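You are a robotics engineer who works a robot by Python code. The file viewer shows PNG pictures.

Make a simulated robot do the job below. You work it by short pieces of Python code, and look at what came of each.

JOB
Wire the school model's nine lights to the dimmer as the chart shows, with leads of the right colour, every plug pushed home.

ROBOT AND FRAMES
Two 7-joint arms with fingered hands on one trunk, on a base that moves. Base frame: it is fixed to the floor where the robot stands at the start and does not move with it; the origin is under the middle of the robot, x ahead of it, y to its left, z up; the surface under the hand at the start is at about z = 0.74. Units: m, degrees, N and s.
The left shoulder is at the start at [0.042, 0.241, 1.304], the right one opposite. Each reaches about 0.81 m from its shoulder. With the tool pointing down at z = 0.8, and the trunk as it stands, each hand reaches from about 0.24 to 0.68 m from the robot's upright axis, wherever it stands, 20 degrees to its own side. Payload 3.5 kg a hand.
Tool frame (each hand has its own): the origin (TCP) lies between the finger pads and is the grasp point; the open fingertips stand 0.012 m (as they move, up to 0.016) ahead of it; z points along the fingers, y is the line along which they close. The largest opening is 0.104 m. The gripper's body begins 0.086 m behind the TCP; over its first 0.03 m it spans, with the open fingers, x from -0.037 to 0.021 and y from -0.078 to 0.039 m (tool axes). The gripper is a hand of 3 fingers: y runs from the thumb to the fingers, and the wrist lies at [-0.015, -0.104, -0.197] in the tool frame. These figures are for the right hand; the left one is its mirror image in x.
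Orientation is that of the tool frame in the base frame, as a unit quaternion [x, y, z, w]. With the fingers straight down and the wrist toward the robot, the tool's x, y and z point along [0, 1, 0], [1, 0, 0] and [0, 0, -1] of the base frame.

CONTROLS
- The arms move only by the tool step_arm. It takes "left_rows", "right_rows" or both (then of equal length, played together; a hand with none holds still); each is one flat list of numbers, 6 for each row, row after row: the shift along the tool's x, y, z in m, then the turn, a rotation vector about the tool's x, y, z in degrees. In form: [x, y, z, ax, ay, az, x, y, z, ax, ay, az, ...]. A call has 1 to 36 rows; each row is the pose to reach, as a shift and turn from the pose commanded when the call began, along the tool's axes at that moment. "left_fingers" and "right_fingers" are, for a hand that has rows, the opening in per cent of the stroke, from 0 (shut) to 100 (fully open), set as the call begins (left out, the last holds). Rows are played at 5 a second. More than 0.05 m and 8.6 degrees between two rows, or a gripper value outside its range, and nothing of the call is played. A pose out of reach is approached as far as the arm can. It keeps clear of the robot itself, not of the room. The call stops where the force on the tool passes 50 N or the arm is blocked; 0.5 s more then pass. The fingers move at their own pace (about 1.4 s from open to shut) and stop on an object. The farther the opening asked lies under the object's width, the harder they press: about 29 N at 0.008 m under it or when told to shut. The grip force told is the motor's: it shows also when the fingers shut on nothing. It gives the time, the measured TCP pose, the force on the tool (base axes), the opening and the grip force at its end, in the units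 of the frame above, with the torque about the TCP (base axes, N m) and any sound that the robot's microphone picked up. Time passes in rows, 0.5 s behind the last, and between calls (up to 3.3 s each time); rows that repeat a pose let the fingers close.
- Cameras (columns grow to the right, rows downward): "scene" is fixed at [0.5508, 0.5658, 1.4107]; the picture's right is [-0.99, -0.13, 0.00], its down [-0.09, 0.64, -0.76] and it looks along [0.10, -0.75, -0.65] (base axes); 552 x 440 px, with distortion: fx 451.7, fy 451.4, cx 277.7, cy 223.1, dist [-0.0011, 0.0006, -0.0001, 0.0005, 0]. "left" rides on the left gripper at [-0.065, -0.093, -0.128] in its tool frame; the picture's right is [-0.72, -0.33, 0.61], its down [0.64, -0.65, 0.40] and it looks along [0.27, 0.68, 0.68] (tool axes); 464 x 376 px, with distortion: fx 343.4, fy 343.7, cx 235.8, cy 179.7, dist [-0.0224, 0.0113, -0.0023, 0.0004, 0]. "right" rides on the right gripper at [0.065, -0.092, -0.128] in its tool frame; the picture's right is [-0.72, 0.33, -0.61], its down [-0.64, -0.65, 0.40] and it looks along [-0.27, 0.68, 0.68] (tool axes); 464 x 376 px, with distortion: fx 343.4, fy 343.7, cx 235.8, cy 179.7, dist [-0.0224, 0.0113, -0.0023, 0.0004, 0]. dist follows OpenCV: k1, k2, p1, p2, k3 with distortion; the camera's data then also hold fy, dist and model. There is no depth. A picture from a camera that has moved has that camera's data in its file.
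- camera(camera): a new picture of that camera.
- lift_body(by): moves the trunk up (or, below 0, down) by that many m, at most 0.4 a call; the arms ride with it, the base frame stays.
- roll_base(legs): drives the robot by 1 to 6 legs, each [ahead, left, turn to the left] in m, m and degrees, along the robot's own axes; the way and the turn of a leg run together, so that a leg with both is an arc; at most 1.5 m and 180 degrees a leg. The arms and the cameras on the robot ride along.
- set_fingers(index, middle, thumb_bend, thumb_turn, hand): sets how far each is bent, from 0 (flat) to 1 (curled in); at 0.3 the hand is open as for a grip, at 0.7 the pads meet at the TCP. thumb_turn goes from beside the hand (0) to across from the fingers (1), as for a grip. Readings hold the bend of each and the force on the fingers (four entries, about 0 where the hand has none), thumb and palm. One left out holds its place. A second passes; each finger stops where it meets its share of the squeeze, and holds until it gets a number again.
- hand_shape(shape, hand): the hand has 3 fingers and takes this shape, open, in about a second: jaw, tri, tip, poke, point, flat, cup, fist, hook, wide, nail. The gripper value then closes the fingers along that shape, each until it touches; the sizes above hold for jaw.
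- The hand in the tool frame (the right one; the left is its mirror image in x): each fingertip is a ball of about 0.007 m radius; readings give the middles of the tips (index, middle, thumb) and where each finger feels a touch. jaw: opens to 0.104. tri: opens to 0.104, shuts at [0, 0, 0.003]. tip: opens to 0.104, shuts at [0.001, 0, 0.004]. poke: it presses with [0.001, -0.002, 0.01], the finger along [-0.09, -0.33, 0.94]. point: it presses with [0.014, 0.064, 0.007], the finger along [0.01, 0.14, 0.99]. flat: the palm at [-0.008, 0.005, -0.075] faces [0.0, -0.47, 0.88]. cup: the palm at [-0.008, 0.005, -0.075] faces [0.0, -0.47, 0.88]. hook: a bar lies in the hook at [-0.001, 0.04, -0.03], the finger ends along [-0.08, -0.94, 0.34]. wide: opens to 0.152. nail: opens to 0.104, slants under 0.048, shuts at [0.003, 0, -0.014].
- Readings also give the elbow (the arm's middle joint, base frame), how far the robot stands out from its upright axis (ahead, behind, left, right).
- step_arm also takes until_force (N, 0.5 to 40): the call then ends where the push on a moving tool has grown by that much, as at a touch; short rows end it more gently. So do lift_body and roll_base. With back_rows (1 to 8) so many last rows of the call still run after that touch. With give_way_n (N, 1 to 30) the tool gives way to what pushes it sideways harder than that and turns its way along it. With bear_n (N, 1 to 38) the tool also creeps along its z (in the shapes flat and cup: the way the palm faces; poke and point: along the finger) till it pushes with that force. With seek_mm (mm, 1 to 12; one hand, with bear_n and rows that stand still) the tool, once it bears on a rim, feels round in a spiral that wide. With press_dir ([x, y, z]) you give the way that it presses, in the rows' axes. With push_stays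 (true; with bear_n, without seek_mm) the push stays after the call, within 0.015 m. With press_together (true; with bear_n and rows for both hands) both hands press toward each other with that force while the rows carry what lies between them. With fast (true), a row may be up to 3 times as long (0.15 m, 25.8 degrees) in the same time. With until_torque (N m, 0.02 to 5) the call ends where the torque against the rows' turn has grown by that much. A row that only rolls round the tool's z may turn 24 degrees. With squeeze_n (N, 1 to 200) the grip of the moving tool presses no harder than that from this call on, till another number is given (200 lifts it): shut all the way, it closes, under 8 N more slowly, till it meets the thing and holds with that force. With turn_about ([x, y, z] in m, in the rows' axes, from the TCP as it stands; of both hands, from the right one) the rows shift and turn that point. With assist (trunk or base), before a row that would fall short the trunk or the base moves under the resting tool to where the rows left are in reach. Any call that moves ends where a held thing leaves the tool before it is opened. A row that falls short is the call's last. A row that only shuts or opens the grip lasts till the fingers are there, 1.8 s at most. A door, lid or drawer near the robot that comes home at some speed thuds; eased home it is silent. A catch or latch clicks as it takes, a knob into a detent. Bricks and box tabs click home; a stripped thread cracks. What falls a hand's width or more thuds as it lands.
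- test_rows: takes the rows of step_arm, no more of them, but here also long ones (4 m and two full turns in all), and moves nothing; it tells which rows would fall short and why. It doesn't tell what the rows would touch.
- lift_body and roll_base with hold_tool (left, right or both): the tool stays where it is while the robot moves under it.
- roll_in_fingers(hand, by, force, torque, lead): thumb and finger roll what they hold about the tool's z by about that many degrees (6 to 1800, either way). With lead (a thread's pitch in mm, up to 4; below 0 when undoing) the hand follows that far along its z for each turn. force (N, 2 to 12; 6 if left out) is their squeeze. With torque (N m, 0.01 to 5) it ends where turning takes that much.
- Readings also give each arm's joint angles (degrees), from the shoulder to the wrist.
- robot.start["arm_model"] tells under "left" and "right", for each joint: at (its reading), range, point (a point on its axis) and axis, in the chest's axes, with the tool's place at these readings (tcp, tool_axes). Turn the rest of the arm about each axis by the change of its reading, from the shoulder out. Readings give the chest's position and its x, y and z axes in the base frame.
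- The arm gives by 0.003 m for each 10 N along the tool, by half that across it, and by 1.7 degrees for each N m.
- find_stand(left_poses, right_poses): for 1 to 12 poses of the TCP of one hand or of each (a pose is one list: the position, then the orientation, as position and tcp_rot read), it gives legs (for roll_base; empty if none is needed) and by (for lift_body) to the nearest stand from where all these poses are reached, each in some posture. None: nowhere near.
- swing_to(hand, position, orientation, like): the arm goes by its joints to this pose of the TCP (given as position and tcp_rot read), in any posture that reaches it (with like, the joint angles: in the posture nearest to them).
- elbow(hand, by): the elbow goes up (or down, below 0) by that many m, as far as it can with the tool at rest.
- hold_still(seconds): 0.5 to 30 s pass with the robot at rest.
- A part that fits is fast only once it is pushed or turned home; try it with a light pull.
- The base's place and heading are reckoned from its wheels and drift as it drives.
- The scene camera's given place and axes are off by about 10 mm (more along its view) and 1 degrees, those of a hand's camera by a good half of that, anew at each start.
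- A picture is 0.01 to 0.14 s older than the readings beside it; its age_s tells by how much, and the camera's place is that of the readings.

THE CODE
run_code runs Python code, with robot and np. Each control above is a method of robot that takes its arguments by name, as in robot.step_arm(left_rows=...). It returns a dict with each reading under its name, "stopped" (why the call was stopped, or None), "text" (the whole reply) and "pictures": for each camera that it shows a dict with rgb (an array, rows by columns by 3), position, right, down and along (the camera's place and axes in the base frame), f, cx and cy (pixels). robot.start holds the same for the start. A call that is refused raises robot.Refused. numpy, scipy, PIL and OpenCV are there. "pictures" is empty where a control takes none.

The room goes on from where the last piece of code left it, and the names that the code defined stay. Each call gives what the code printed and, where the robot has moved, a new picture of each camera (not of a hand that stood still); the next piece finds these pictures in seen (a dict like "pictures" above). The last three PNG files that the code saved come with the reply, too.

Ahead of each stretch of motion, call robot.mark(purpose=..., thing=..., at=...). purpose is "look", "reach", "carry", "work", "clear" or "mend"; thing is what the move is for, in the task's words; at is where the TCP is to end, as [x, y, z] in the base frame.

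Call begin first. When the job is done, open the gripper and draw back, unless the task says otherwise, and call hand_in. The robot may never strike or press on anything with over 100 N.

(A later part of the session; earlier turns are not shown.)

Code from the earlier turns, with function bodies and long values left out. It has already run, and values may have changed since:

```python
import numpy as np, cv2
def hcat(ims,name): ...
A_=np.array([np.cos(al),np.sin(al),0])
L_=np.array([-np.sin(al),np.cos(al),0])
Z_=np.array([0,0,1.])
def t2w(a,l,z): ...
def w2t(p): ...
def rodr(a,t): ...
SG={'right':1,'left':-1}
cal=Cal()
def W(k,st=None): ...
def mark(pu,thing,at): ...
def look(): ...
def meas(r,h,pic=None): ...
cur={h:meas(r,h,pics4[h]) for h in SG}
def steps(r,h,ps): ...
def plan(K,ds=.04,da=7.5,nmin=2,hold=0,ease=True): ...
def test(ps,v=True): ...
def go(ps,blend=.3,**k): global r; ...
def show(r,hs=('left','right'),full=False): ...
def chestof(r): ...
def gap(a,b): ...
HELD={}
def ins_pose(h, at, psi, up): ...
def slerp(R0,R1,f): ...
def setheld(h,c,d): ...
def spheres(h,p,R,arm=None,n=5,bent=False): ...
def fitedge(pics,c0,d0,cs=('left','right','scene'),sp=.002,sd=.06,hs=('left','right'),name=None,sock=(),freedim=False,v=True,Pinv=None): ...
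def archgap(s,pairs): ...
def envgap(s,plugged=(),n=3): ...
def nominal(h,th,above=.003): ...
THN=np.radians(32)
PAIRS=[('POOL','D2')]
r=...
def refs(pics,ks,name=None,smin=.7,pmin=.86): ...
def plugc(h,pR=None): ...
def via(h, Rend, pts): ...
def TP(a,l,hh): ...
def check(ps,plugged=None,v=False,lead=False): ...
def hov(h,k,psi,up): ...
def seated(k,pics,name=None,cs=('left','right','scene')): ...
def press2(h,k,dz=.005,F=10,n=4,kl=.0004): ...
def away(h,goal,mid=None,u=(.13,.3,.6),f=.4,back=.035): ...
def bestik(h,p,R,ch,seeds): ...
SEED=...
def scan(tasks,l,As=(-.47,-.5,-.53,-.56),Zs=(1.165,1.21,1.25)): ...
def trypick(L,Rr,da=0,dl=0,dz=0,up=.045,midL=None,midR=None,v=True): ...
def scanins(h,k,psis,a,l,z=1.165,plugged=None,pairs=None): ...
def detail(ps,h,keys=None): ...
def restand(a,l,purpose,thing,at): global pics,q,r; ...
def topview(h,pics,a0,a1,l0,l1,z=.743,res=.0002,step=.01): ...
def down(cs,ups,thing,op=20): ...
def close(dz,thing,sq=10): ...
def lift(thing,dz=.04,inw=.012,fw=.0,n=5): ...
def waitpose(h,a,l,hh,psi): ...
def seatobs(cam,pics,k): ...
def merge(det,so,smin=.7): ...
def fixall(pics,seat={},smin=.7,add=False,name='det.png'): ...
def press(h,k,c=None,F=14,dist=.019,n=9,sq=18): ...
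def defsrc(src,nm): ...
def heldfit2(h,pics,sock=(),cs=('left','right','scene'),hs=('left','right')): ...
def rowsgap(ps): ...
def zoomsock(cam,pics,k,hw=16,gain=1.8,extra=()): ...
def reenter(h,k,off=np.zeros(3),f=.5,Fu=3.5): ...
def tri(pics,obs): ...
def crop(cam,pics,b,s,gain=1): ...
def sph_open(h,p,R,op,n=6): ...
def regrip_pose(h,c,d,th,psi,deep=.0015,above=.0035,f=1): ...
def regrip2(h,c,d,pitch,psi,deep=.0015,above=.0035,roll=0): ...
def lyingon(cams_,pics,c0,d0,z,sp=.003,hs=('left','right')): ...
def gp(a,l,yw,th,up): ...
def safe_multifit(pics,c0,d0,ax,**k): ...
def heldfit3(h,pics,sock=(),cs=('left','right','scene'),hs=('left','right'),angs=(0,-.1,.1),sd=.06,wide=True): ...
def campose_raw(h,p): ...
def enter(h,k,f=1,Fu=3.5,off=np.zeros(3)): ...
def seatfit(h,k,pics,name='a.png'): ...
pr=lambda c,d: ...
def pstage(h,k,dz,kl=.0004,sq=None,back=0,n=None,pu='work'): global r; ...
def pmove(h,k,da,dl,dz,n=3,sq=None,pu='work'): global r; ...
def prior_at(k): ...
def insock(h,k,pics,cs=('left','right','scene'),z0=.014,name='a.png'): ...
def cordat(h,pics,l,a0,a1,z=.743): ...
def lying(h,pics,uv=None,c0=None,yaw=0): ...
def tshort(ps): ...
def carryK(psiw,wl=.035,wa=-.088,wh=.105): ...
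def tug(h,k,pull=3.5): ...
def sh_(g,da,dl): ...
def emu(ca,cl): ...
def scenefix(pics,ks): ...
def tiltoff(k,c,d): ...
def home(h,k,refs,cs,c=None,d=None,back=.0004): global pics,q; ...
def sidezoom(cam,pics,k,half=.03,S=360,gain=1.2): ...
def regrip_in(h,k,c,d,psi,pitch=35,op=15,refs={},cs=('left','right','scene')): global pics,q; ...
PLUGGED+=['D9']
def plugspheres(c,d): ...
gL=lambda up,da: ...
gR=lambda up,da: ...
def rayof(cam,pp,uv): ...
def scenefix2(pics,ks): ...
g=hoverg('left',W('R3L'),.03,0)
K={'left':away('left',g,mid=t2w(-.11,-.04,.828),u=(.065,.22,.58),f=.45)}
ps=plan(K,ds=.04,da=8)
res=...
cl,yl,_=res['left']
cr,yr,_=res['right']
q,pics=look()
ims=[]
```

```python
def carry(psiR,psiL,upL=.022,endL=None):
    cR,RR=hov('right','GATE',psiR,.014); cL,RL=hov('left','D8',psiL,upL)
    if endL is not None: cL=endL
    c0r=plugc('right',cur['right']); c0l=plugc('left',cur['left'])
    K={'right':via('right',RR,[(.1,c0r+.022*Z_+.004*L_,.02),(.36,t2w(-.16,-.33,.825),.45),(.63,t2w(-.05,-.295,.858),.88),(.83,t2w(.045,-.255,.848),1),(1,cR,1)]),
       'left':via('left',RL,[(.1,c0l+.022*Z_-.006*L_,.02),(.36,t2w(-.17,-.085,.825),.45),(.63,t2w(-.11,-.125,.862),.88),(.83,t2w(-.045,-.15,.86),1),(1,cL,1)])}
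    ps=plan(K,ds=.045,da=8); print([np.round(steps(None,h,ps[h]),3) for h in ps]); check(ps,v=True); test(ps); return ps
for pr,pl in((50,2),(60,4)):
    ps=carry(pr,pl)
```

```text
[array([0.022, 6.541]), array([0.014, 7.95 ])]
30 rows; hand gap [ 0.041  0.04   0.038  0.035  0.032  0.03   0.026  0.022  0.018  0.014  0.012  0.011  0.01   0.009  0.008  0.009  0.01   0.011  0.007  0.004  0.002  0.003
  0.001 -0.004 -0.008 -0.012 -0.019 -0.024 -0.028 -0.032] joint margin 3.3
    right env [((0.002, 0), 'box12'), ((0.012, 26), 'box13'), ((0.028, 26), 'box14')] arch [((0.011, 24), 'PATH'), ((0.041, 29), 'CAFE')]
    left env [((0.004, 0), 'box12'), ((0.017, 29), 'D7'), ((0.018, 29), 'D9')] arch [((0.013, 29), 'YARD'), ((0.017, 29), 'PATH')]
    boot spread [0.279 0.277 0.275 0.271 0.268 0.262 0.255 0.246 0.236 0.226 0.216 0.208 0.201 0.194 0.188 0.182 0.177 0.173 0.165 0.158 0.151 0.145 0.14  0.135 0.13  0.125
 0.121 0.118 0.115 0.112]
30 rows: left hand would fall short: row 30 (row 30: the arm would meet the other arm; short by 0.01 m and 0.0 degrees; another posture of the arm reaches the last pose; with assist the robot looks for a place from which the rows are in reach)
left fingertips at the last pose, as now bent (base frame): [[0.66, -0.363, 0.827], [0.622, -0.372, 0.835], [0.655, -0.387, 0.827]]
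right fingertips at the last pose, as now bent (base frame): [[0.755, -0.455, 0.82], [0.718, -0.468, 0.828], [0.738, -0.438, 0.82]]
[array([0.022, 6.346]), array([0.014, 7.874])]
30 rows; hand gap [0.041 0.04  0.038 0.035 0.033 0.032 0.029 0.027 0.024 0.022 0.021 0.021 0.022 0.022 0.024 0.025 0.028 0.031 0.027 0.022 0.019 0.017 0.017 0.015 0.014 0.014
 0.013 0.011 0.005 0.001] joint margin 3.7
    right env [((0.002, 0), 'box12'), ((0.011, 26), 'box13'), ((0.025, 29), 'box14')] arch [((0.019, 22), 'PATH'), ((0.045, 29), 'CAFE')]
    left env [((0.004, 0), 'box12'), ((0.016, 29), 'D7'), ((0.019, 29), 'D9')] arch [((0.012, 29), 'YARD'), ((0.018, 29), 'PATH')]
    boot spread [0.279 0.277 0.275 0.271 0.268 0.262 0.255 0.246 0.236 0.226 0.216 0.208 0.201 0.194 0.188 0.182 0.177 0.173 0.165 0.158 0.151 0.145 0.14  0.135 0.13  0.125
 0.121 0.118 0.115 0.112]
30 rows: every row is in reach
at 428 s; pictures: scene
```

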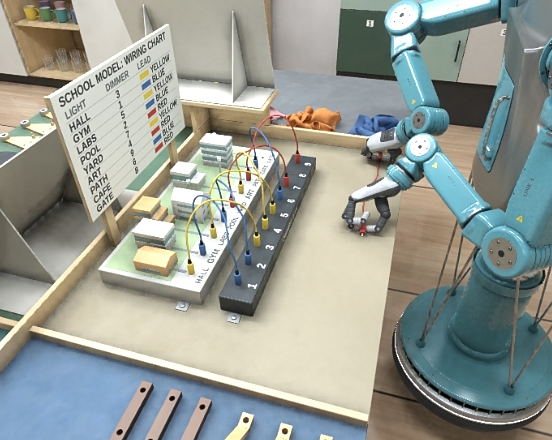

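```python
chh=chestof(r)
def armS(h,p,R):
    m,q_,pts=bestik(h,p,R,chh,SEED[h]); return spheres(h,p,R,pts),m
for psi in (52,58,62):
    p,R=ins_pose('right',W('GATE'),psi,.014); sR,m=armS('right',p,R)
    p2,R2=ins_pose('right',W('GATE'),psi,-.009); sR2,m2=armS('right',p2,R2)
    print('psi',psi,round(m),envgap(sR,PLUGGED,2),envgap(sR2,PLUGGED,3))
    for (a,l,z) in((0,-.168,.823),(-.03,-.15,.85),(-.04,-.13,.85),(-.05,-.11,.85),(-.03,-.12,.86),(-.06,-.13,.85)):
        for pl in (2,):
            _,RL=hov('left','D8',pl,.02); pL=t2w(a,l,z)-RL@HELD['left']['c']; sL,mL=armS('left',pL,RL)
            D=np.linalg.norm(sL[:,None,:3]-sR[None,:,:3],axis=2)-sL[:,None,3]-sR[None,:,3]; i,j=np.unravel_index(D.argmin(),D.shape)
            print('   ',(a,l,z),pl,'gap',round(D.min(),3),round(gap(sL,sR2),3),i//5,j//5,'m',round(mL),sorted(archgap(sL,PAIRS))[:1],envgap(sL,PLUGGED,1))
```

```text
psi 52 24 [(0.015, 'box13'), (0.028, 'box1')] [(0.005, 'box1'), (0.015, 'box13'), (0.022, 'D9')]
    (0, -0.168, 0.823) 2 gap -0.026 -0.024 12 14 m 7 [(0.013, 'YARD')] [(0.017, 'D7')]
    (-0.03, -0.15, 0.85) 2 gap 0.008 0.011 12 14 m 9 [(0.029, 'YARD')] [(0.042, 'D7')]
    (-0.04, -0.13, 0.85) 2 gap 0.029 0.032 13 12 m 11 [(0.036, 'YARD')] [(0.048, 'D7')]
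    (-0.05, -0.11, 0.85) 2 gap 0.046 0.052 13 12 m 14 [(0.047, 'YARD')] [(0.056, 'D7')]
    (-0.03, -0.12, 0.86) 2 gap 0.037 0.04 12 14 m 12 [(0.027, 'YARD')] [(0.049, 'D7')]
    (-0.06, -0.13, 0.85) 2 gap 0.035 0.041 13 12 m 12 [(0.056, 'YARD')] [(0.064, 'D7')]
psi 58 28 [(0.013, 'box13'), (0.027, 'box14')] [(0.005, 'box1'), (0.013, 'box13'), (0.027, 'box0')]
    (0, -0.168, 0.823) 2 gap -0.006 -0.005 12 14 m 7 [(0.013, 'YARD')] [(0.017, 'D7')]
    (-0.03, -0.15, 0.85) 2 gap 0.027 0.03 12 14 m 9 [(0.029, 'YARD')] [(0.042, 'D7')]
    (-0.04, -0.13, 0.85) 2 gap 0.045 0.051 13 12 m 11 [(0.036, 'YARD')] [(0.048, 'D7')]
    (-0.05, -0.11, 0.85) 2 gap 0.064 0.072 13 12 m 14 [(0.047, 'YARD')] [(0.056, 'D7')]
    (-0.03, -0.12, 0.86) 2 gap 0.054 0.058 13 13 m 12 [(0.027, 'YARD')] [(0.049, 'D7')]
    (-0.06, -0.13, 0.85) 2 gap 0.052 0.06 13 12 m 12 [(0.056, 'YARD')] [(0.064, 'D7')]
psi 62 30 [(0.01, 'box13'), (0.023, 'box14')] [(0.005, 'box1'), (0.01, 'box13'), (0.023, 'box14')]
    (0, -0.168, 0.823) 2 gap 0.004 0.008 13 12 m 7 [(0.013, 'YARD')] [(0.017, 'D7')]
    (-0.03, -0.15, 0.85) 2 gap 0.038 0.043 13 12 m 9 [(0.029, 'YARD')] [(0.042, 'D7')]
    (-0.04, -0.13, 0.85) 2 gap 0.056 0.064 13 12 m 11 [(0.036, 'YARD')] [(0.048, 'D7')]
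    (-0.05, -0.11, 0.85) 2 gap 0.074 0.083 13 13 m 14 [(0.047, 'YARD')] [(0.056, 'D7')]
    (-0.03, -0.12, 0.86) 2 gap 0.057 0.065 13 13 m 12 [(0.027, 'YARD')] [(0.049, 'D7')]
    (-0.06, -0.13, 0.85) 2 gap 0.063 0.074 13 12 m 12 [(0.056, 'YARD')] [(0.064, 'D7')]
at 428 s; pictures: none, as the robot has not moved
```

```python
cR,RR=hov('right','GATE',55,.014); _,RL=hov('left','D8',2,.022); cL=t2w(-.04,-.125,.852)
c0r=plugc('right',cur['right']); c0l=plugc('left',cur['left'])
K={'right':via('right',RR,[(.1,c0r+.022*Z_+.004*L_,.02),(.36,t2w(-.16,-.335,.825),.42),(.63,t2w(-.055,-.30,.858),.84),(.83,t2w(.04,-.256,.846),1),(1,cR,1)]),
   'left':via('left',RL,[(.1,c0l+.022*Z_-.006*L_,.02),(.36,t2w(-.175,-.072,.822),.42),(.63,t2w(-.125,-.095,.858),.84),(.83,t2w(-.075,-.113,.862),1),(1,cL,1)])}
ps=plan(K,ds=.045,da=8); print([np.round(steps(None,h,ps[h]),3) for h in ps]); check(ps,v=True); ok=test(ps)
print([envgap(spheres('right',p,R),PLUGGED,1)[0] for p,R in ps['right'][-10:]])
```

```text
[array([0.022, 6.287]), array([0.012, 7.765])]
30 rows; hand gap [0.041 0.04  0.037 0.035 0.033 0.031 0.03  0.028 0.027 0.027 0.027 0.028 0.031 0.034 0.037 0.041 0.045 0.049 0.048 0.046 0.045 0.046 0.048 0.048 0.049 0.05
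 0.047 0.045 0.043 0.042] joint margin 3.5
    right env [((0.002, 0), 'box12'), ((0.013, 26), 'box13'), ((0.028, 26), 'box14')] arch [((0.013, 25), 'PATH'), ((0.044, 29), 'CAFE')]
    left env [((0.004, 0), 'box12'), ((0.049, 29), 'D7'), ((0.061, 29), 'D6')] arch [((0.036, 29), 'YARD'), ((0.05, 29), 'CAFE')]
    boot spread [0.278 0.277 0.274 0.271 0.268 0.264 0.258 0.252 0.245 0.238 0.231 0.226 0.221 0.217 0.214 0.211 0.209 0.206 0.201 0.196 0.191 0.187 0.185 0.182 0.179 0.177
 0.175 0.174 0.173 0.173]
30 rows: every row is in reach
[(0.053, 'D9'), (0.04, 'D9'), (0.032, 'D9'), (0.03, 'D9'), (0.023, 'box13'), (0.015, 'box13'), (0.013, 'box13'), (0.013, 'box13'), (0.013, 'box13'), (0.014, 'box13')]
at 428 s; pictures: scene
```

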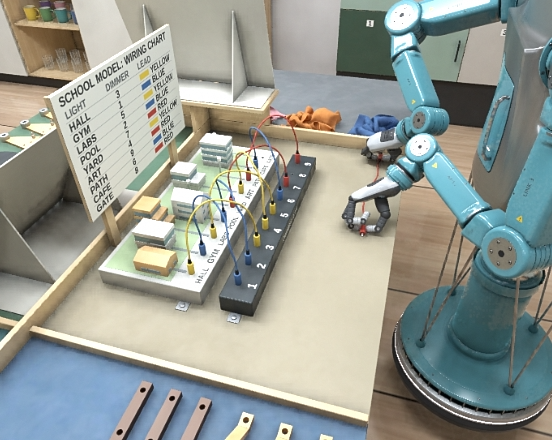

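```python
mark('carry','red lead to GATE and dimmer 8',ps['right'][-1][0])
go(ps); show(r)
q,pics=look()
```

```text
t 434.3 stopped None []
  left tcp [-0.0328 -0.1246  0.8454] cur [-0.0327 -0.1244  0.8456] F [-0.7, 0.5, -0.2] T [-0.03, -0.01, 0.03] w 0.0073 g 4.0 ff [3.7, 0.0, 0.1, 0.0, 3.8, 0.0]
      tips [-0.0037, 0.0102, -0.0139] [-0.0032, -0.0139, -0.0147] touch [[-0.0028, 0.005, -0.0123], None, [-0.0023, -0.0084, -0.0126]]
  right tcp [ 0.1009 -0.2187  0.8082] cur [ 0.1017 -0.2185  0.8085] F [0.0, 0.0, 0.6] T [0.0, 0.0, 0.01] w 0.008 g 4.3 ff [3.0, 0.1, 0.0, 0.0, 3.1, 0.0]
      tips [0.0022, 0.0102, -0.014] [0.0025, -0.0131, -0.0149] touch [[0.0041, 0.0056, -0.0122], None, [0.0038, -0.0072, -0.0138]]
at 434 s; pictures: scene, right, left
```

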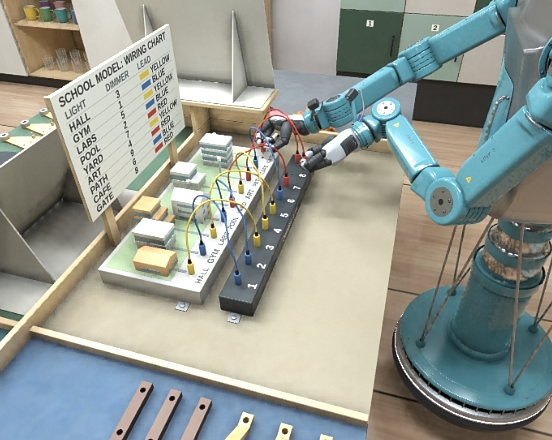

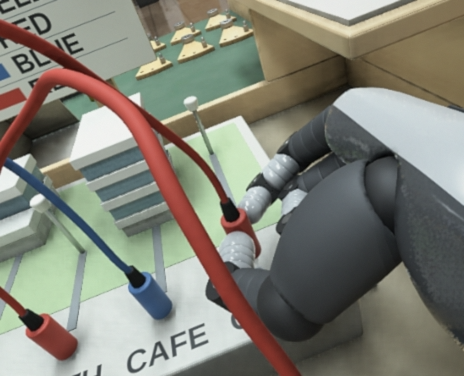

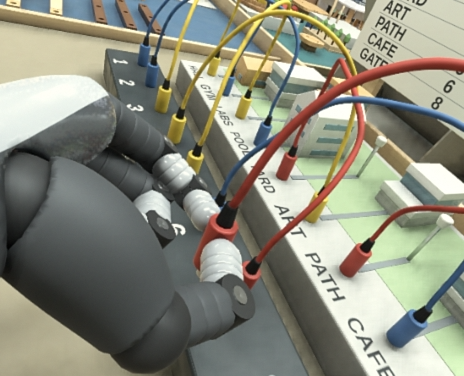

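```python
REFR={'right':['CAFE','PATH']}
fixall(pics,{'right':['CAFE','PATH'],'left':['CAFE','PATH','YARD']},name=None); scenefix2(pics,['PATH','CAFE'])
c,d=heldfit3('right',pics,sock=['GATE'],cs=('right','scene')); ims=list(fitedge.ims); print(w2t(c+.022*d)-w2t(W('GATE')))
c2,d2=heldfit3('right',pics,sock=['GATE'],cs=('right',)); print(w2t(c2+.022*d2)-w2t(W('GATE')))
ims.append(crop('scene',pics,(245,105,325,185),5))
hcat(ims,'a.png')
```

```text
right CAFE off [2.4 1. ] d [-0.015 -0.025 -1.   ]
right PATH off [1.5 0.3] d [-0.014 -0.002 -1.   ]
left CAFE off [-0.1 -0.1] d [-0.024 -0.022 -0.999]
left PATH off [-1.1 -0.5] d [-0.008 -0.001 -1.   ]
left YARD off [-1.8 -0.8] d [ 0.011 -0.038 -0.999]
left ['CAFE', 'PATH', 'YARD'] [ 0.3  0.2 -0. ]
right ['CAFE', 'PATH'] [-2.1 -0.5  0.1]
scene PATH off [ 1.4 -2.3] d [ 0.  0. -1.]
scene CAFE off [ 1.7 -2.9] d [ 0.002  0.001 -1.   ]
score 62.9 edge [('right', 37), ('scene', 31)] shift [ 0.1 -0.  -0.1] c [ 0.0947 -0.2241  0.8112] d [-0.034 -0.042 -0.999] tip [ 0.094  -0.225   0.7893] rms 0.36 
   in tool [-2.3 -2.5 -8.7] [-0.875 -0.004  0.485] lean 29.0 pt-p [-0.9 -1.2 -1.6]
[-0.003  -0.0013  0.0102]
score 35.8 edge [('right', 38)] shift [ 0.  -0.  -0.1] c [ 0.0943 -0.2241  0.8116] d [-0.034 -0.042 -0.999] tip [ 0.0936 -0.225   0.7897] rms 0.31 
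   in tool [-2.1 -2.8 -9.2] [-0.875 -0.003  0.484] lean 29.0 pt-p [-0.9 -1.2 -1.6]
[-0.0035 -0.0013  0.0106]
at 434 s; pictures: a.png
```

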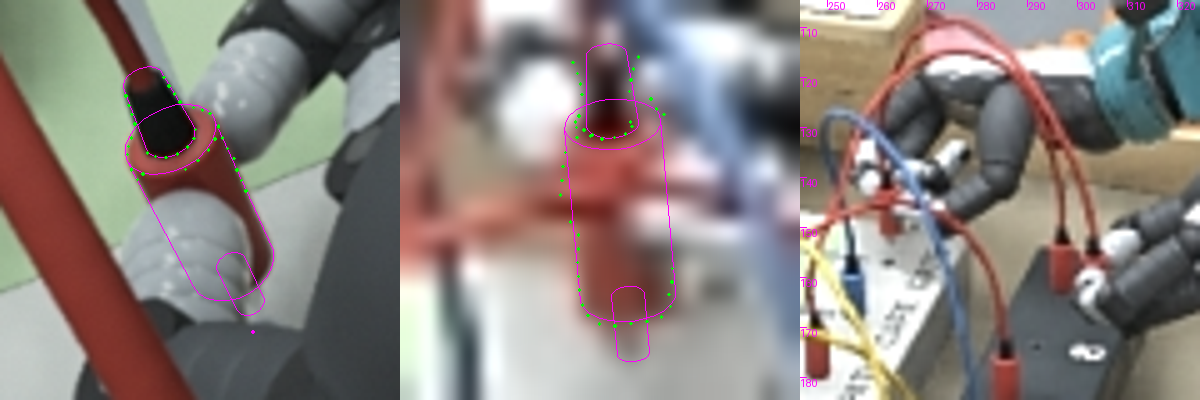

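```python
setheld('right',c+.0002*A_,d)
enter('right','GATE',f=.8)
q,pics=look(); fixall(pics,REFR,name=None); scenefix2(pics,['PATH','CAFE'])
c,d=insock('right','GATE',pics,z0=.018,cs=('right','scene'))
```

```text
t 436.4 stopped None []
  right tcp [ 0.1021 -0.2182  0.7933] cur [ 0.104  -0.2178  0.7927] F [-0.1, 1.2, 3.7] T [-0.04, 0.01, 0.02] w 0.0085 g 8.4 ff [5.6, 0.0, 0.1, 0.1, 5.8, 0.0]
      tips [0.0022, 0.0102, -0.014] [0.0025, -0.0131, -0.0149] touch [[0.0006, 0.0048, -0.0102], None, [0.0021, -0.0066, -0.0106]]
tip rel socket [-0. -0. -6.]
right CAFE off [1.4 1.5] d [-0.02  -0.024 -1.   ]
right PATH off [0.4 1. ] d [-0.022 -0.005 -1.   ]
right ['CAFE', 'PATH'] [-1.1 -1.  -0.1]
scene PATH off [ 1.4 -2.3] d [ 0.  0. -1.]
scene CAFE off [ 1.7 -2.9] d [ 0.002  0.001 -1.   ]
score 60.1 edge [('right', 41), ('scene', 25)] shift [ 0. -0. -0.] c [ 0.0973 -0.2238  0.7972] d [-0.013 -0.038 -0.999] tip [ 0.097  -0.2247  0.7752] rms 0.45 
    proud mm 5.4 off [ 0.3 -0.1]
at 436 s; pictures: scene, right, a.png
```

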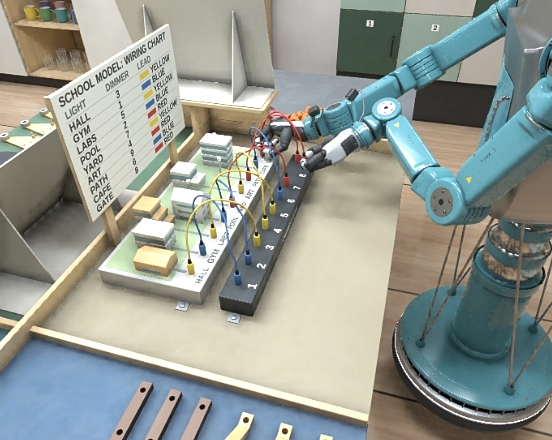

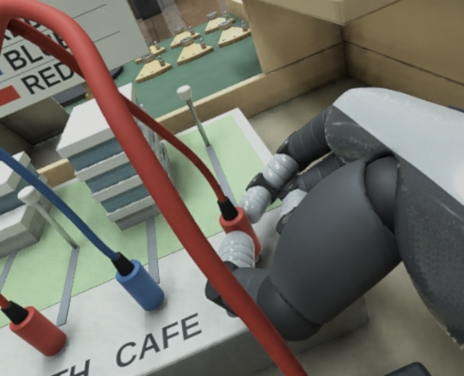

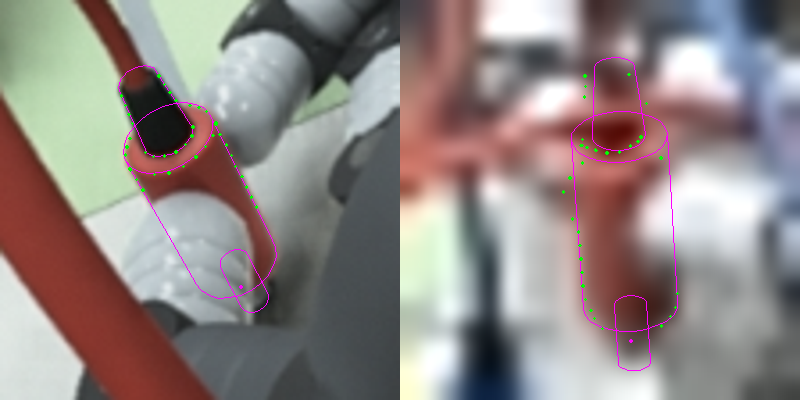

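```python
ok,c,d=home('right','GATE',REFR,('right','scene'),c,d); print(ok)
```

```text
stage None False F [ 1.1 -0.6  7.9] tcp [ 0.103  -0.2184  0.7902] g 15.1 [13.9, 0.1] [[0.001, 0.0051, -0.0093], None, [0.003, -0.0074, -0.0103]]
right CAFE off [-0.1  0.5] d [-0.002 -0.017 -1.   ]
right PATH off [1.6 1.6] d [-0.027 -0.008 -1.   ]
right ['CAFE', 'PATH'] [ 0.3 -0.2 -0.7]
score 65.7 edge [('right', 45), ('scene', 29)] shift [ 0. -0. -0.] c [ 0.0984 -0.2228  0.7957] d [-0.076 -0.041 -0.996] tip [ 0.0967 -0.2237  0.7737] rms 0.4 
    proud mm 3.8 off [1.4 1. ]
  stage None True F [1.7 0.4 8.8] tcp [ 0.1019 -0.2195  0.7847] g 18.7 [17.9, 0.0] [[0.0006, 0.0048, -0.0107], None, [0.0021, -0.0076, -0.0112]]
right CAFE off [0.1 1.8] d [-0.048 -0.033 -0.998]
right PATH off [-0.1  1. ] d [-0.008  0.006 -1.   ]
right ['CAFE', 'PATH'] [-1.1 -1.9  0.9]
score 69.0 edge [('right', 47), ('scene', 29)] shift [-0.  0.  0.] c [ 0.0972 -0.2246  0.7926] d [-0.016  0.036 -0.999] tip [ 0.0968 -0.2239  0.7706] rms 0.41 
    proud mm 0.7 off [ 0.2 -0.9]
True
at 439 s; pictures: scene, right, a.png
```

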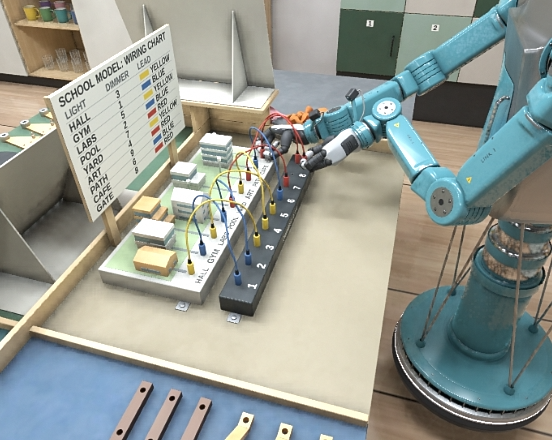

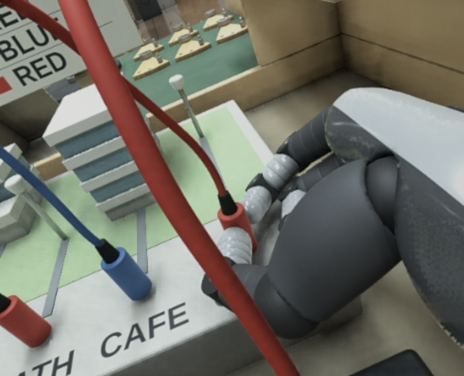

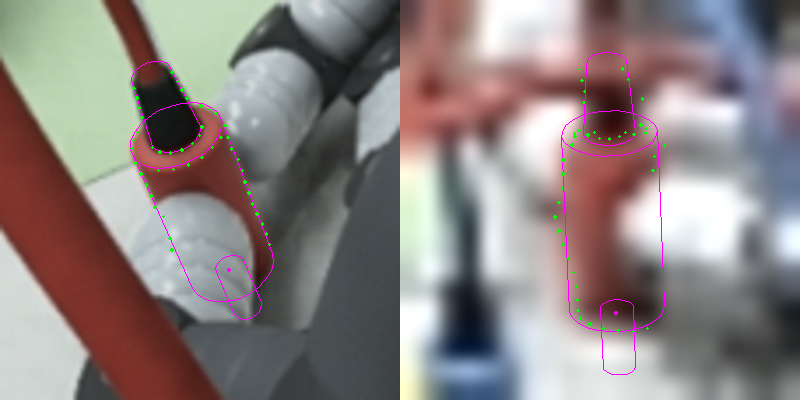

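```python
print([l for l in r['text'].split('\n') if 'heard' in l])
held=tug('right','GATE'); print(held); show(r)
q,pics=look(); fixall(pics,{'right':['PATH','CAFE'],'left':['CAFE','PATH','YARD']},name=None); scenefix2(pics,['PATH','ART'])
c,d=insock('right','GATE',pics,cs=('right','scene'),name=None); ims=list(fitedge.ims)
c,d=heldfit3('left',pics,cs=('left',)); ims+=list(fitedge.ims); hcat(ims,'a.png')
```

```text
['heard: snap']
tug F [-0.3  1.8 -6.3]  []
True
t 440.4 stopped None []
  left tcp [-0.0328 -0.1245  0.8461] cur [-0.0327 -0.1244  0.8456] F [-1.1, -0.3, 0.7] T [-0.01, -0.01, -0.01] w 0.0073 g 4.0 ff [3.7, 0.0, 0.0, 0.0, 3.8, 0.1]
      tips [-0.0037, 0.0102, -0.0139] [-0.0032, -0.0139, -0.0147] touch [[-0.0029, 0.0048, -0.0122], None, [-0.0032, -0.0075, -0.0137]]
  right tcp [ 0.1008 -0.2198  0.789 ] cur [ 0.1019 -0.22    0.7911] F [-0.1, 1.8, -6.3] T [0.08, -0.01, -0.01] w 0.007 g 19.1 ff [14.1, 0.0, 0.1, 0.0, 15.6, 0.1]
      tips [0.0026, 0.0101, -0.0143] [0.0003, -0.012, -0.0148] touch [[0.0002, 0.0049, -0.0085], None, [-0.0027, -0.0073, -0.0095]]
right PATH off [0.6 2.3] d [-0.027 -0.006 -1.   ]
right CAFE off [-1.3  1.1] d [-0.018 -0.022 -1.   ]
left CAFE off [0.8 0.5] d [-0.025 -0.021 -0.999]
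left PATH off [-0.3  0. ] d [-0.013 -0.002 -1.   ]
left YARD off [-1.  -0.2] d [ 0.011 -0.036 -0.999]
left ['CAFE', 'PATH', 'YARD'] [-0.3 -0.2 -0.1]
right ['PATH', 'CAFE'] [ 1.1 -0.8 -0.6]
scene PATH off [ 1.4 -2.3] d [ 0.  0. -1.]
scene ART off [ 0.5 -1.5] d [-0.  0. -1.]
score 56.2 edge [('right', 33), ('scene', 30)] shift [-0.  0.  0.] c [ 0.0965 -0.2239  0.7928] d [ 0.025  0.018 -1.   ] tip [ 0.097  -0.2235  0.7708] rms 0.38 
    proud mm 0.9 off [-0.5 -0.2]
score 39.9 edge [('left', 44)] shift [-0. -0.  0.] c [-0.0414 -0.126   0.8507] d [-0.058 -0.035 -0.998] tip [-0.0426 -0.1268  0.8287] rms 0.46 
   in tool [  0.2  -2.  -10. ] [ 0.877 -0.038  0.48 ] lean 28.7 pt-p [ 0.2 -0.2 -0.2]
at 440 s; pictures: scene, right, a.png
```

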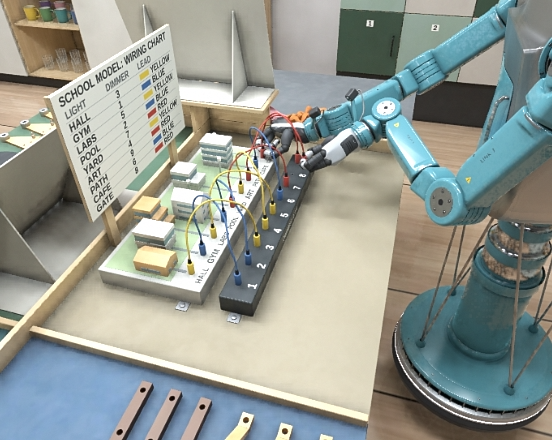

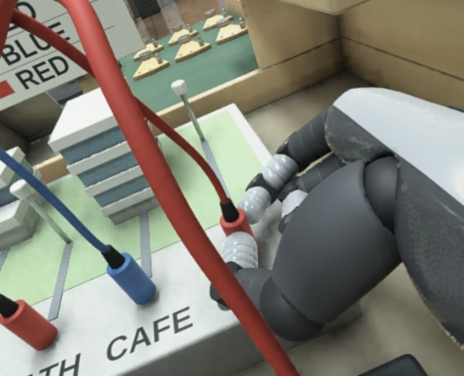

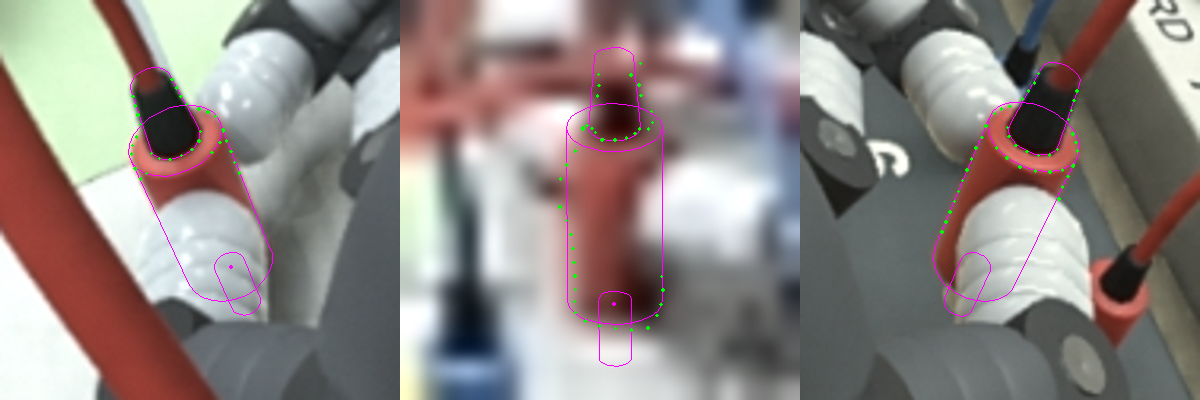

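```python
PLUGGED.append('GATE')
HELD['left']['c']=np.array([.0002,-.0016,-.0097]); HELD['left']['d']=np.array([.877,-.02,.48]); HELD['left']['d']/=np.linalg.norm(HELD['left']['d'])
p,R=cur['right']; Rp=rodr(Z_,np.radians(8))@R
P3=PAIRS+[('GATE','D8')]
def mk(pl):
    cL,RL=hov('left','D8',pl,.016)
    K={'right':[(.1,p,R),(.3,p-.025*R[:,2],R),(.55,t2w(.035,-.30,.84),slerp(R,Rp,.3)),(1,t2w(-.04,-.375,.90),Rp)],
       'left':[(.35,*cur['left'])]+via('left',RL,[(.72,t2w(-.022,-.162,.845),.6),(1,cL,1)])}
    ps=plan(K,ds=.025,da=6); check(ps,plugged=[k for k in PLUGGED if k!='GATE'],v=True); test(ps); return ps
ps=mk(2)
for i,(p_,R_) in enumerate(ps['right']):
    s=sph_open('right',p_,R_,18); print(i,w2t(p_),envgap(s,PLUGGED,3),sorted(archgap(s,PAIRS))[:1])
```

```text
22 rows; hand gap [0.058 0.056 0.054 0.053 0.053 0.055 0.055 0.051 0.047 0.043 0.041 0.042 0.046 0.053 0.064 0.069 0.076 0.084 0.085 0.085 0.086 0.087] joint margin 6.7
    right env [((0.002, 7), 'box13'), ((0.009, 0), 'box1'), ((0.016, 7), 'box14')] arch [((0.022, 0), 'PATH'), ((0.048, 0), 'CAFE')]
    left env [((0.014, 21), 'D7'), ((0.016, 21), 'D9'), ((0.031, 21), 'box0')] arch [((0.012, 21), 'YARD'), ((0.017, 21), 'PATH')]
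    boot spread [0.178 0.178 0.178 0.177 0.177 0.176 0.176 0.176 0.176 0.175 0.174 0.173 0.172 0.174 0.18  0.188 0.196 0.204 0.213 0.221 0.228 0.234]
22 rows: every row is in reach
0 [ 0.1019 -0.22    0.7911] [(0.004, 'GATE'), (0.009, 'box1'), (0.011, 'box13')] [(0.022, 'PATH')]
1 [ 0.1019 -0.22    0.7911] [(0.004, 'GATE'), (0.009, 'box1'), (0.011, 'box13')] [(0.022, 'PATH')]
2 [ 0.1019 -0.22    0.7911] [(0.004, 'GATE'), (0.009, 'box1'), (0.011, 'box13')] [(0.022, 'PATH')]
3 [ 0.1015 -0.2205  0.7915] [(0.004, 'GATE'), (0.01, 'box1'), (0.01, 'box13')] [(0.023, 'PATH')]
4 [ 0.0996 -0.2233  0.7935] [(0.005, 'GATE'), (0.009, 'box13'), (0.012, 'box1')] [(0.024, 'PATH')]
5 [ 0.0963 -0.2282  0.7969] [(0.006, 'box13'), (0.009, 'GATE'), (0.015, 'box1')] [(0.024, 'PATH')]
6 [ 0.0918 -0.2345  0.8013] [(0.002, 'box13'), (0.015, 'GATE'), (0.017, 'box14')] [(0.024, 'PATH')]
7 [ 0.0858 -0.2424  0.8063] [(-0.001, 'box13'), (0.013, 'box14'), (0.025, 'GATE')] [(0.024, 'PATH')]
8 [ 0.075  -0.2553  0.8137] [(0.009, 'box13'), (0.016, 'box14'), (0.032, 'D9')] [(0.03, 'PATH')]
9 [ 0.0608 -0.2716  0.8228] [(0.023, 'box13'), (0.03, 'box14'), (0.037, 'D9')] [(0.036, 'PATH')]
10 [ 0.046  -0.2881  0.8324] [(0.037, 'box13'), (0.044, 'box14'), (0.052, 'D9')] [(0.049, 'PATH')]
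11 [ 0.0335 -0.3016  0.8411] [(0.049, 'box13'), (0.056, 'box14'), (0.068, 'box10')] [(0.063, 'PATH')]
12 [ 0.0227 -0.313   0.8491] [(0.059, 'box13'), (0.066, 'box14'), (0.072, 'box10')] [(0.078, 'PATH')]
13 [ 0.0124 -0.3238  0.8568] [(0.069, 'box13'), (0.074, 'box10'), (0.076, 'box14')] [(0.092, 'PATH')]
14 [ 0.0028 -0.3338  0.8641] [(0.076, 'box10'), (0.078, 'box13'), (0.085, 'box14')] [(0.106, 'PATH')]
15 [-0.006  -0.3429  0.8711] [(0.08, 'box10'), (0.087, 'box13'), (0.093, 'box14')] [(0.119, 'PATH')]
16 [-0.0141 -0.3509  0.8775] [(0.085, 'box10'), (0.095, 'box13'), (0.101, 'box14')] [(0.13, 'PATH')]
17 [-0.0212 -0.3578  0.8834] [(0.09, 'box10'), (0.102, 'box13'), (0.108, 'box14')] [(0.14, 'PATH')]
18 [-0.0274 -0.3637  0.8887] [(0.095, 'box10'), (0.109, 'box13'), (0.113, 'box14')] [(0.149, 'PATH')]
19 [-0.0326 -0.3685  0.8932] [(0.1, 'box10'), (0.115, 'box13'), (0.118, 'box14')] [(0.157, 'PATH')]
20 [-0.0368 -0.3722  0.897 ] [(0.103, 'box10'), (0.119, 'box13'), (0.122, 'box14')] [(0.163, 'PATH')]
21 [-0.04  -0.375  0.9  ] [(0.106, 'box10'), (0.123, 'box13'), (0.125, 'box14')] [(0.167, 'PATH')]
at 441 s; pictures: scene
```

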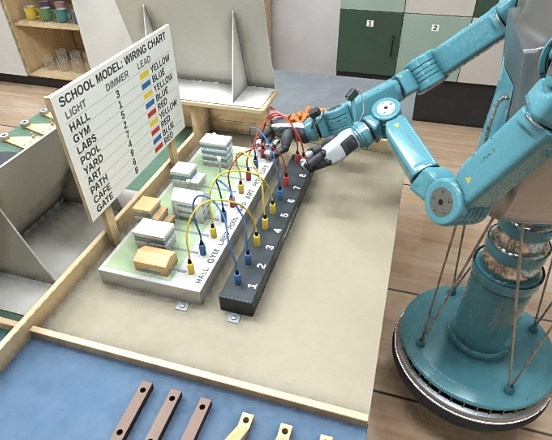

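```python
def shelfgap(s):
    q_=w2t(s[:,:3]); d=np.linalg.norm(np.maximum(0,np.c_[.114-q_[:,0],q_[:,1]+.295,.862-q_[:,2]]),axis=1)-s[:,3]; return round(float(d.min()),3)
cL,RL=hov('left','D8',2,.016)
f_=np.r_[R[:2,2],0]; f_/=np.linalg.norm(f_)
K={'right':[(.1,p,R),(.28,p-.017*f_+.005*Z_,R),(.42,t2w(.068,-.255,.808),slerp(R,Rp,.1)),(.6,t2w(.025,-.30,.838),slerp(R,Rp,.35)),(1,t2w(-.04,-.375,.90),Rp)],
   'left':[(.38,*cur['left'])]+via('left',RL,[(.74,t2w(-.022,-.162,.845),.6),(1,cL,1)])}
ps=plan(K,ds=.025,da=6); check(ps,plugged=[k for k in PLUGGED if k!='GATE'],v=True); ok=test(ps)
for i,(p_,R_) in enumerate(ps['right'][:12]):
    s=sph_open('right',p_,R_,18); print(i,w2t(p_),shelfgap(s),envgap(s,PLUGGED,3),sorted(archgap(s,PAIRS))[:1])
```

```text
21 rows; hand gap [0.058 0.056 0.054 0.053 0.054 0.056 0.057 0.051 0.045 0.039 0.036 0.037 0.043 0.053 0.059 0.067 0.077 0.084 0.084 0.085 0.087] joint margin 6.7
    right env [((0.004, 6), 'box13'), ((0.009, 0), 'box1'), ((0.019, 6), 'box14')] arch [((0.022, 0), 'PATH'), ((0.048, 0), 'CAFE')]
    left env [((0.014, 20), 'D7'), ((0.016, 20), 'D9'), ((0.031, 20), 'box0')] arch [((0.012, 20), 'YARD'), ((0.017, 20), 'PATH')]
    boot spread [0.178 0.178 0.178 0.178 0.178 0.177 0.177 0.175 0.173 0.17  0.167 0.166 0.167 0.171 0.179 0.188 0.198 0.209 0.219 0.227 0.234]
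21 rows: every row is in reach
0 [ 0.1019 -0.22    0.7911] 0.024 [(0.004, 'GATE'), (0.009, 'box1'), (0.011, 'box13')] [(0.022, 'PATH')]
1 [ 0.1019 -0.22    0.7911] 0.024 [(0.004, 'GATE'), (0.009, 'box1'), (0.011, 'box13')] [(0.022, 'PATH')]
2 [ 0.1019 -0.22    0.7911] 0.024 [(0.004, 'GATE'), (0.009, 'box1'), (0.011, 'box13')] [(0.022, 'PATH')]
3 [ 0.1013 -0.2209  0.7914] 0.024 [(0.004, 'GATE'), (0.01, 'box1'), (0.01, 'box13')] [(0.023, 'PATH')]
4 [ 0.0992 -0.2242  0.7925] 0.025 [(0.006, 'GATE'), (0.008, 'box13'), (0.011, 'box1')] [(0.024, 'PATH')]
5 [ 0.0956 -0.2294  0.7944] 0.026 [(0.005, 'box13'), (0.01, 'GATE'), (0.013, 'box1')] [(0.024, 'PATH')]
6 [ 0.0909 -0.2353  0.7967] 0.028 [(0.001, 'box13'), (0.016, 'GATE'), (0.017, 'box14')] [(0.024, 'PATH')]
7 [ 0.082  -0.243   0.8009] 0.03 [(0.003, 'box13'), (0.015, 'box14'), (0.022, 'D9')] [(0.023, 'PATH')]
8 [ 0.0701 -0.253   0.8068] 0.032 [(0.014, 'box13'), (0.022, 'box14'), (0.025, 'D9')] [(0.025, 'PATH')]
9 [ 0.0568 -0.2661  0.8149] 0.035 [(0.027, 'box13'), (0.029, 'D9'), (0.034, 'box14')] [(0.029, 'PATH')]
10 [ 0.0412 -0.2824  0.8256] 0.043 [(0.042, 'box13'), (0.044, 'D9'), (0.049, 'box0')] [(0.042, 'PATH')]
11 [ 0.0269 -0.2979  0.8365] 0.055 [(0.056, 'box13'), (0.063, 'box14'), (0.063, 'box0')] [(0.06, 'PATH')]
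at 441 s; pictures: scene
```

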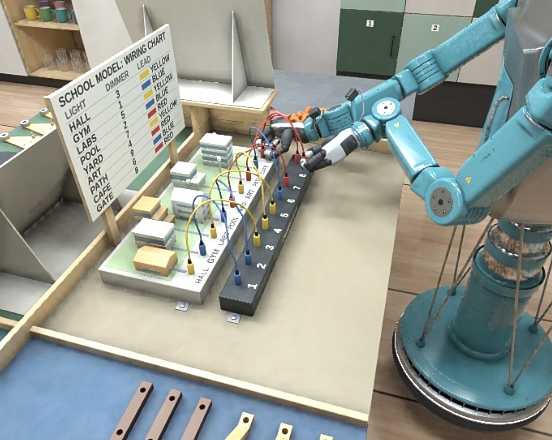

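```python
mark('carry','last red plug to dimmer 8, right hand clear of GATE',ps['left'][-1][0])
go(ps,right_fingers=18); show(r)
q,pics=look()
```

```text
t 447.2 stopped None []
  left tcp [ 0.0083 -0.1666  0.8115] cur [ 0.0085 -0.1666  0.8123] F [0.4, 0.2, 0.8] T [0.0, 0.03, -0.01] w 0.0072 g 4.1 ff [3.4, 0.0, 0.0, 0.0, 3.3, 0.0]
      tips [-0.0037, 0.0095, -0.0127] [-0.0032, -0.0139, -0.0147] touch [[-0.0041, 0.0048, -0.0117], None, [-0.0043, -0.0077, -0.0138]]
  right tcp [-0.0405 -0.3764  0.9019] cur [-0.0401 -0.3754  0.9006] F [0.4, 0.8, -0.5] T [0.01, -0.01, 0.01] w 0.0184 g 0.0 ff [0.0, 0.0, 0.0, 0.0, 0.1, 0.1]
      tips [0.0033, 0.0175, -0.0137] [0.0006, -0.0165, -0.0152] touch None
at 447 s; pictures: scene, right, left
```

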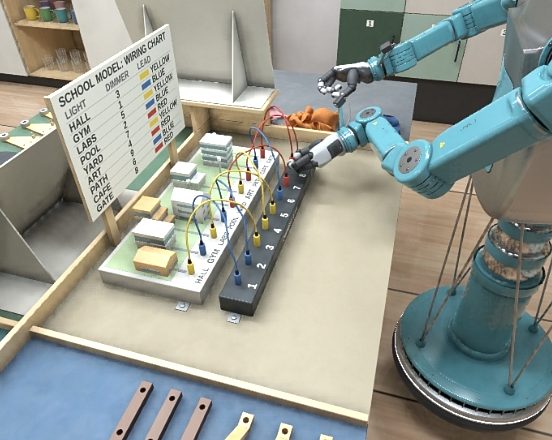

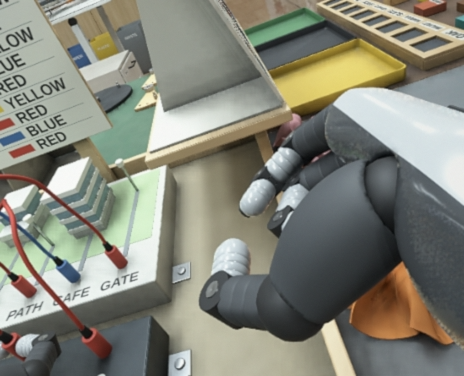

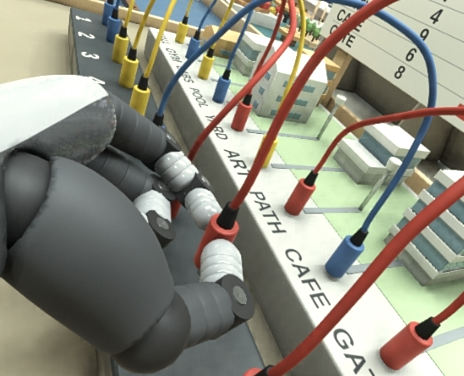

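```python
REFL={'left':['CAFE','PATH','GATE','YARD','D5']}
fixall(pics,{**REFL,'right':['D9','GATE','CAFE']},name=None); scenefix2(pics,['D7','D5'])
c,d=heldfit3('left',pics,sock=['D8'],cs=('left','scene')); ims=list(fitedge.ims); print(w2t(c+.022*d)-w2t(W('D8')))
c2,d2=heldfit3('left',pics,sock=['D8'],cs=('left',)); print(w2t(c2+.022*d2)-w2t(W('D8')))
ims.append(crop('scene',pics,(255,120,335,200),5)); ims.append(crop('right',pics,(0,300,76,376),5))
hcat(ims,'a.png')
```

```text
left CAFE off [1.2 1.6] d [-0.034 -0.027 -0.999]
left PATH off [0.1 0.9] d [-0.02  -0.002 -1.   ]
left GATE off [-0.9 -0. ] d [-0.006 -0.002 -1.   ]
left YARD off [-0.5  1.4] d [ 0.007 -0.023 -1.   ]
left D5 off [-0.6 -0.2] d [-0.006  0.004 -1.   ]
right D9 off [1.1 1.5] d [-0.038  0.013 -0.999]
right GATE off [0.9 1.8] d [ 0.004 -0.    -1.   ]
right CAFE off [2.8 4.1] d [ 0.001 -0.009 -1.   ]
left ['CAFE', 'PATH', 'GATE', 'YARD', 'D5'] [ 0.7 -0.2 -0. ]
right ['D9', 'GATE', 'CAFE'] [-0.3 -0.2 -0.5]
scene D7 off [ 0.9 -1.9] d [-0. -0. -1.]
scene D5 off [ 0.9 -1.8] d [-0.001 -0.    -1.   ]
score 50.5 edge [('left', 43), ('scene', 15)] shift [ 0.  0. -0.] c [ 0.0001 -0.1685  0.8158] d [ 0.005 -0.002 -1.   ] tip [ 0.0003 -0.1686  0.7938] rms 0.42 
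   in tool [ 0.9 -2.1 -9. ] [ 0.875 -0.022  0.484] lean 28.9 pt-p [-0.3 -0.1  0.7]
[ 0.0003 -0.0006  0.0148]
score 38.2 edge [('left', 43)] shift [ 0.  0. -0.] c [-0.0003 -0.1691  0.8164] d [ 0.009 -0.    -1.   ] tip [-0.0001 -0.1691  0.7944] rms 0.48 
   in tool [ 0.5 -2.7 -9.7] [ 0.873 -0.02   0.487] lean 29.1 pt-p [-0.3 -0.1  0.7]
[-0.0001 -0.0011  0.0154]
at 447 s; pictures: a.png
```

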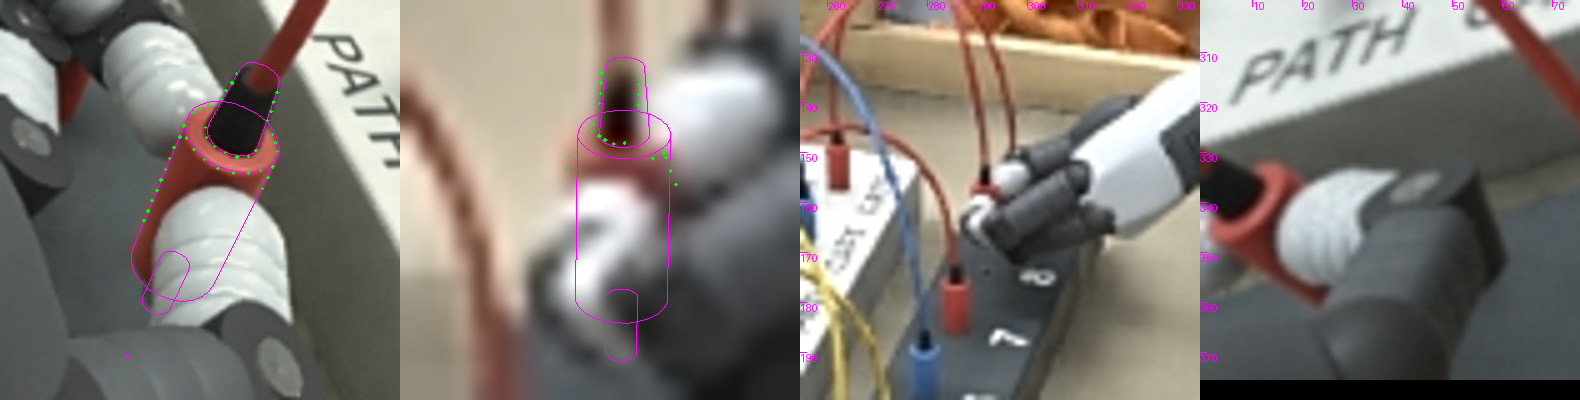

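```python
REFL={'left':['PATH','GATE','YARD','D5']}
setheld('left',c,d)
enter('left','D8',f=.8)
q,pics=look(); fixall(pics,{**REFL,'right':['D9','GATE']},name=None); scenefix2(pics,['D7','D5'])
c,d=insock('left','D8',pics,z0=.018,cs=('left','scene','right'))
```

```text
t 449.8 stopped stopped in row 9 (left hand): the force on the tool changed by as much as was asked; the commanded pose now lies on the row's line, as far along as the tool got []
  left tcp [ 0.0076 -0.1665  0.7941] cur [ 0.0081 -0.1662  0.7941] F [-0.3, 0.4, 1.3] T [-0.02, 0.01, 0.01] w 0.0072 g 7.2 ff [6.4, 0.0, 0.2, 0.0, 6.2, 0.0]
      tips [-0.0035, 0.0109, -0.0144] [-0.0043, -0.0127, -0.0149] touch [[-0.0007, 0.0044, -0.0101], None, [-0.0026, -0.0083, -0.0099]]
tip rel socket [-0.2 -0.1 -3.4]
left PATH off [0.4 1. ] d [-0.036 -0.013 -0.999]
left GATE off [-0.8 -0.6] d [-0.015 -0.003 -1.   ]
left YARD off [-0.   1.9] d [ 0.007 -0.029 -1.   ]
left D5 off [-0.8  0.4] d [-0.012  0.004 -1.   ]
right D9 off [1.2 1.3] d [-0.032  0.016 -0.999]
right GATE off [0.9 1.6] d [ 0.004  0.    -1.   ]
left ['PATH', 'GATE', 'YARD', 'D5'] [ 1.5  0.6 -0.3]
right ['D9', 'GATE'] [-0.8 -0.6 -0.2]
scene D7 off [ 1.  -2.4] d [-0. -0. -1.]
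scene D5 off [ 0.9 -1.8] d [-0.001 -0.    -1.   ]
score 53.7 edge [('left', 44), ('scene', 17), ('right', 0)] shift [-0. -0.  0.] c [ 0.0001 -0.1672  0.7984] d [-0.031 -0.023 -0.999] tip [-0.0006 -0.1678  0.7764] rms 0.36 
    proud mm 6.5 off [0.1 0.7]
at 450 s; pictures: scene, left, a.png
```

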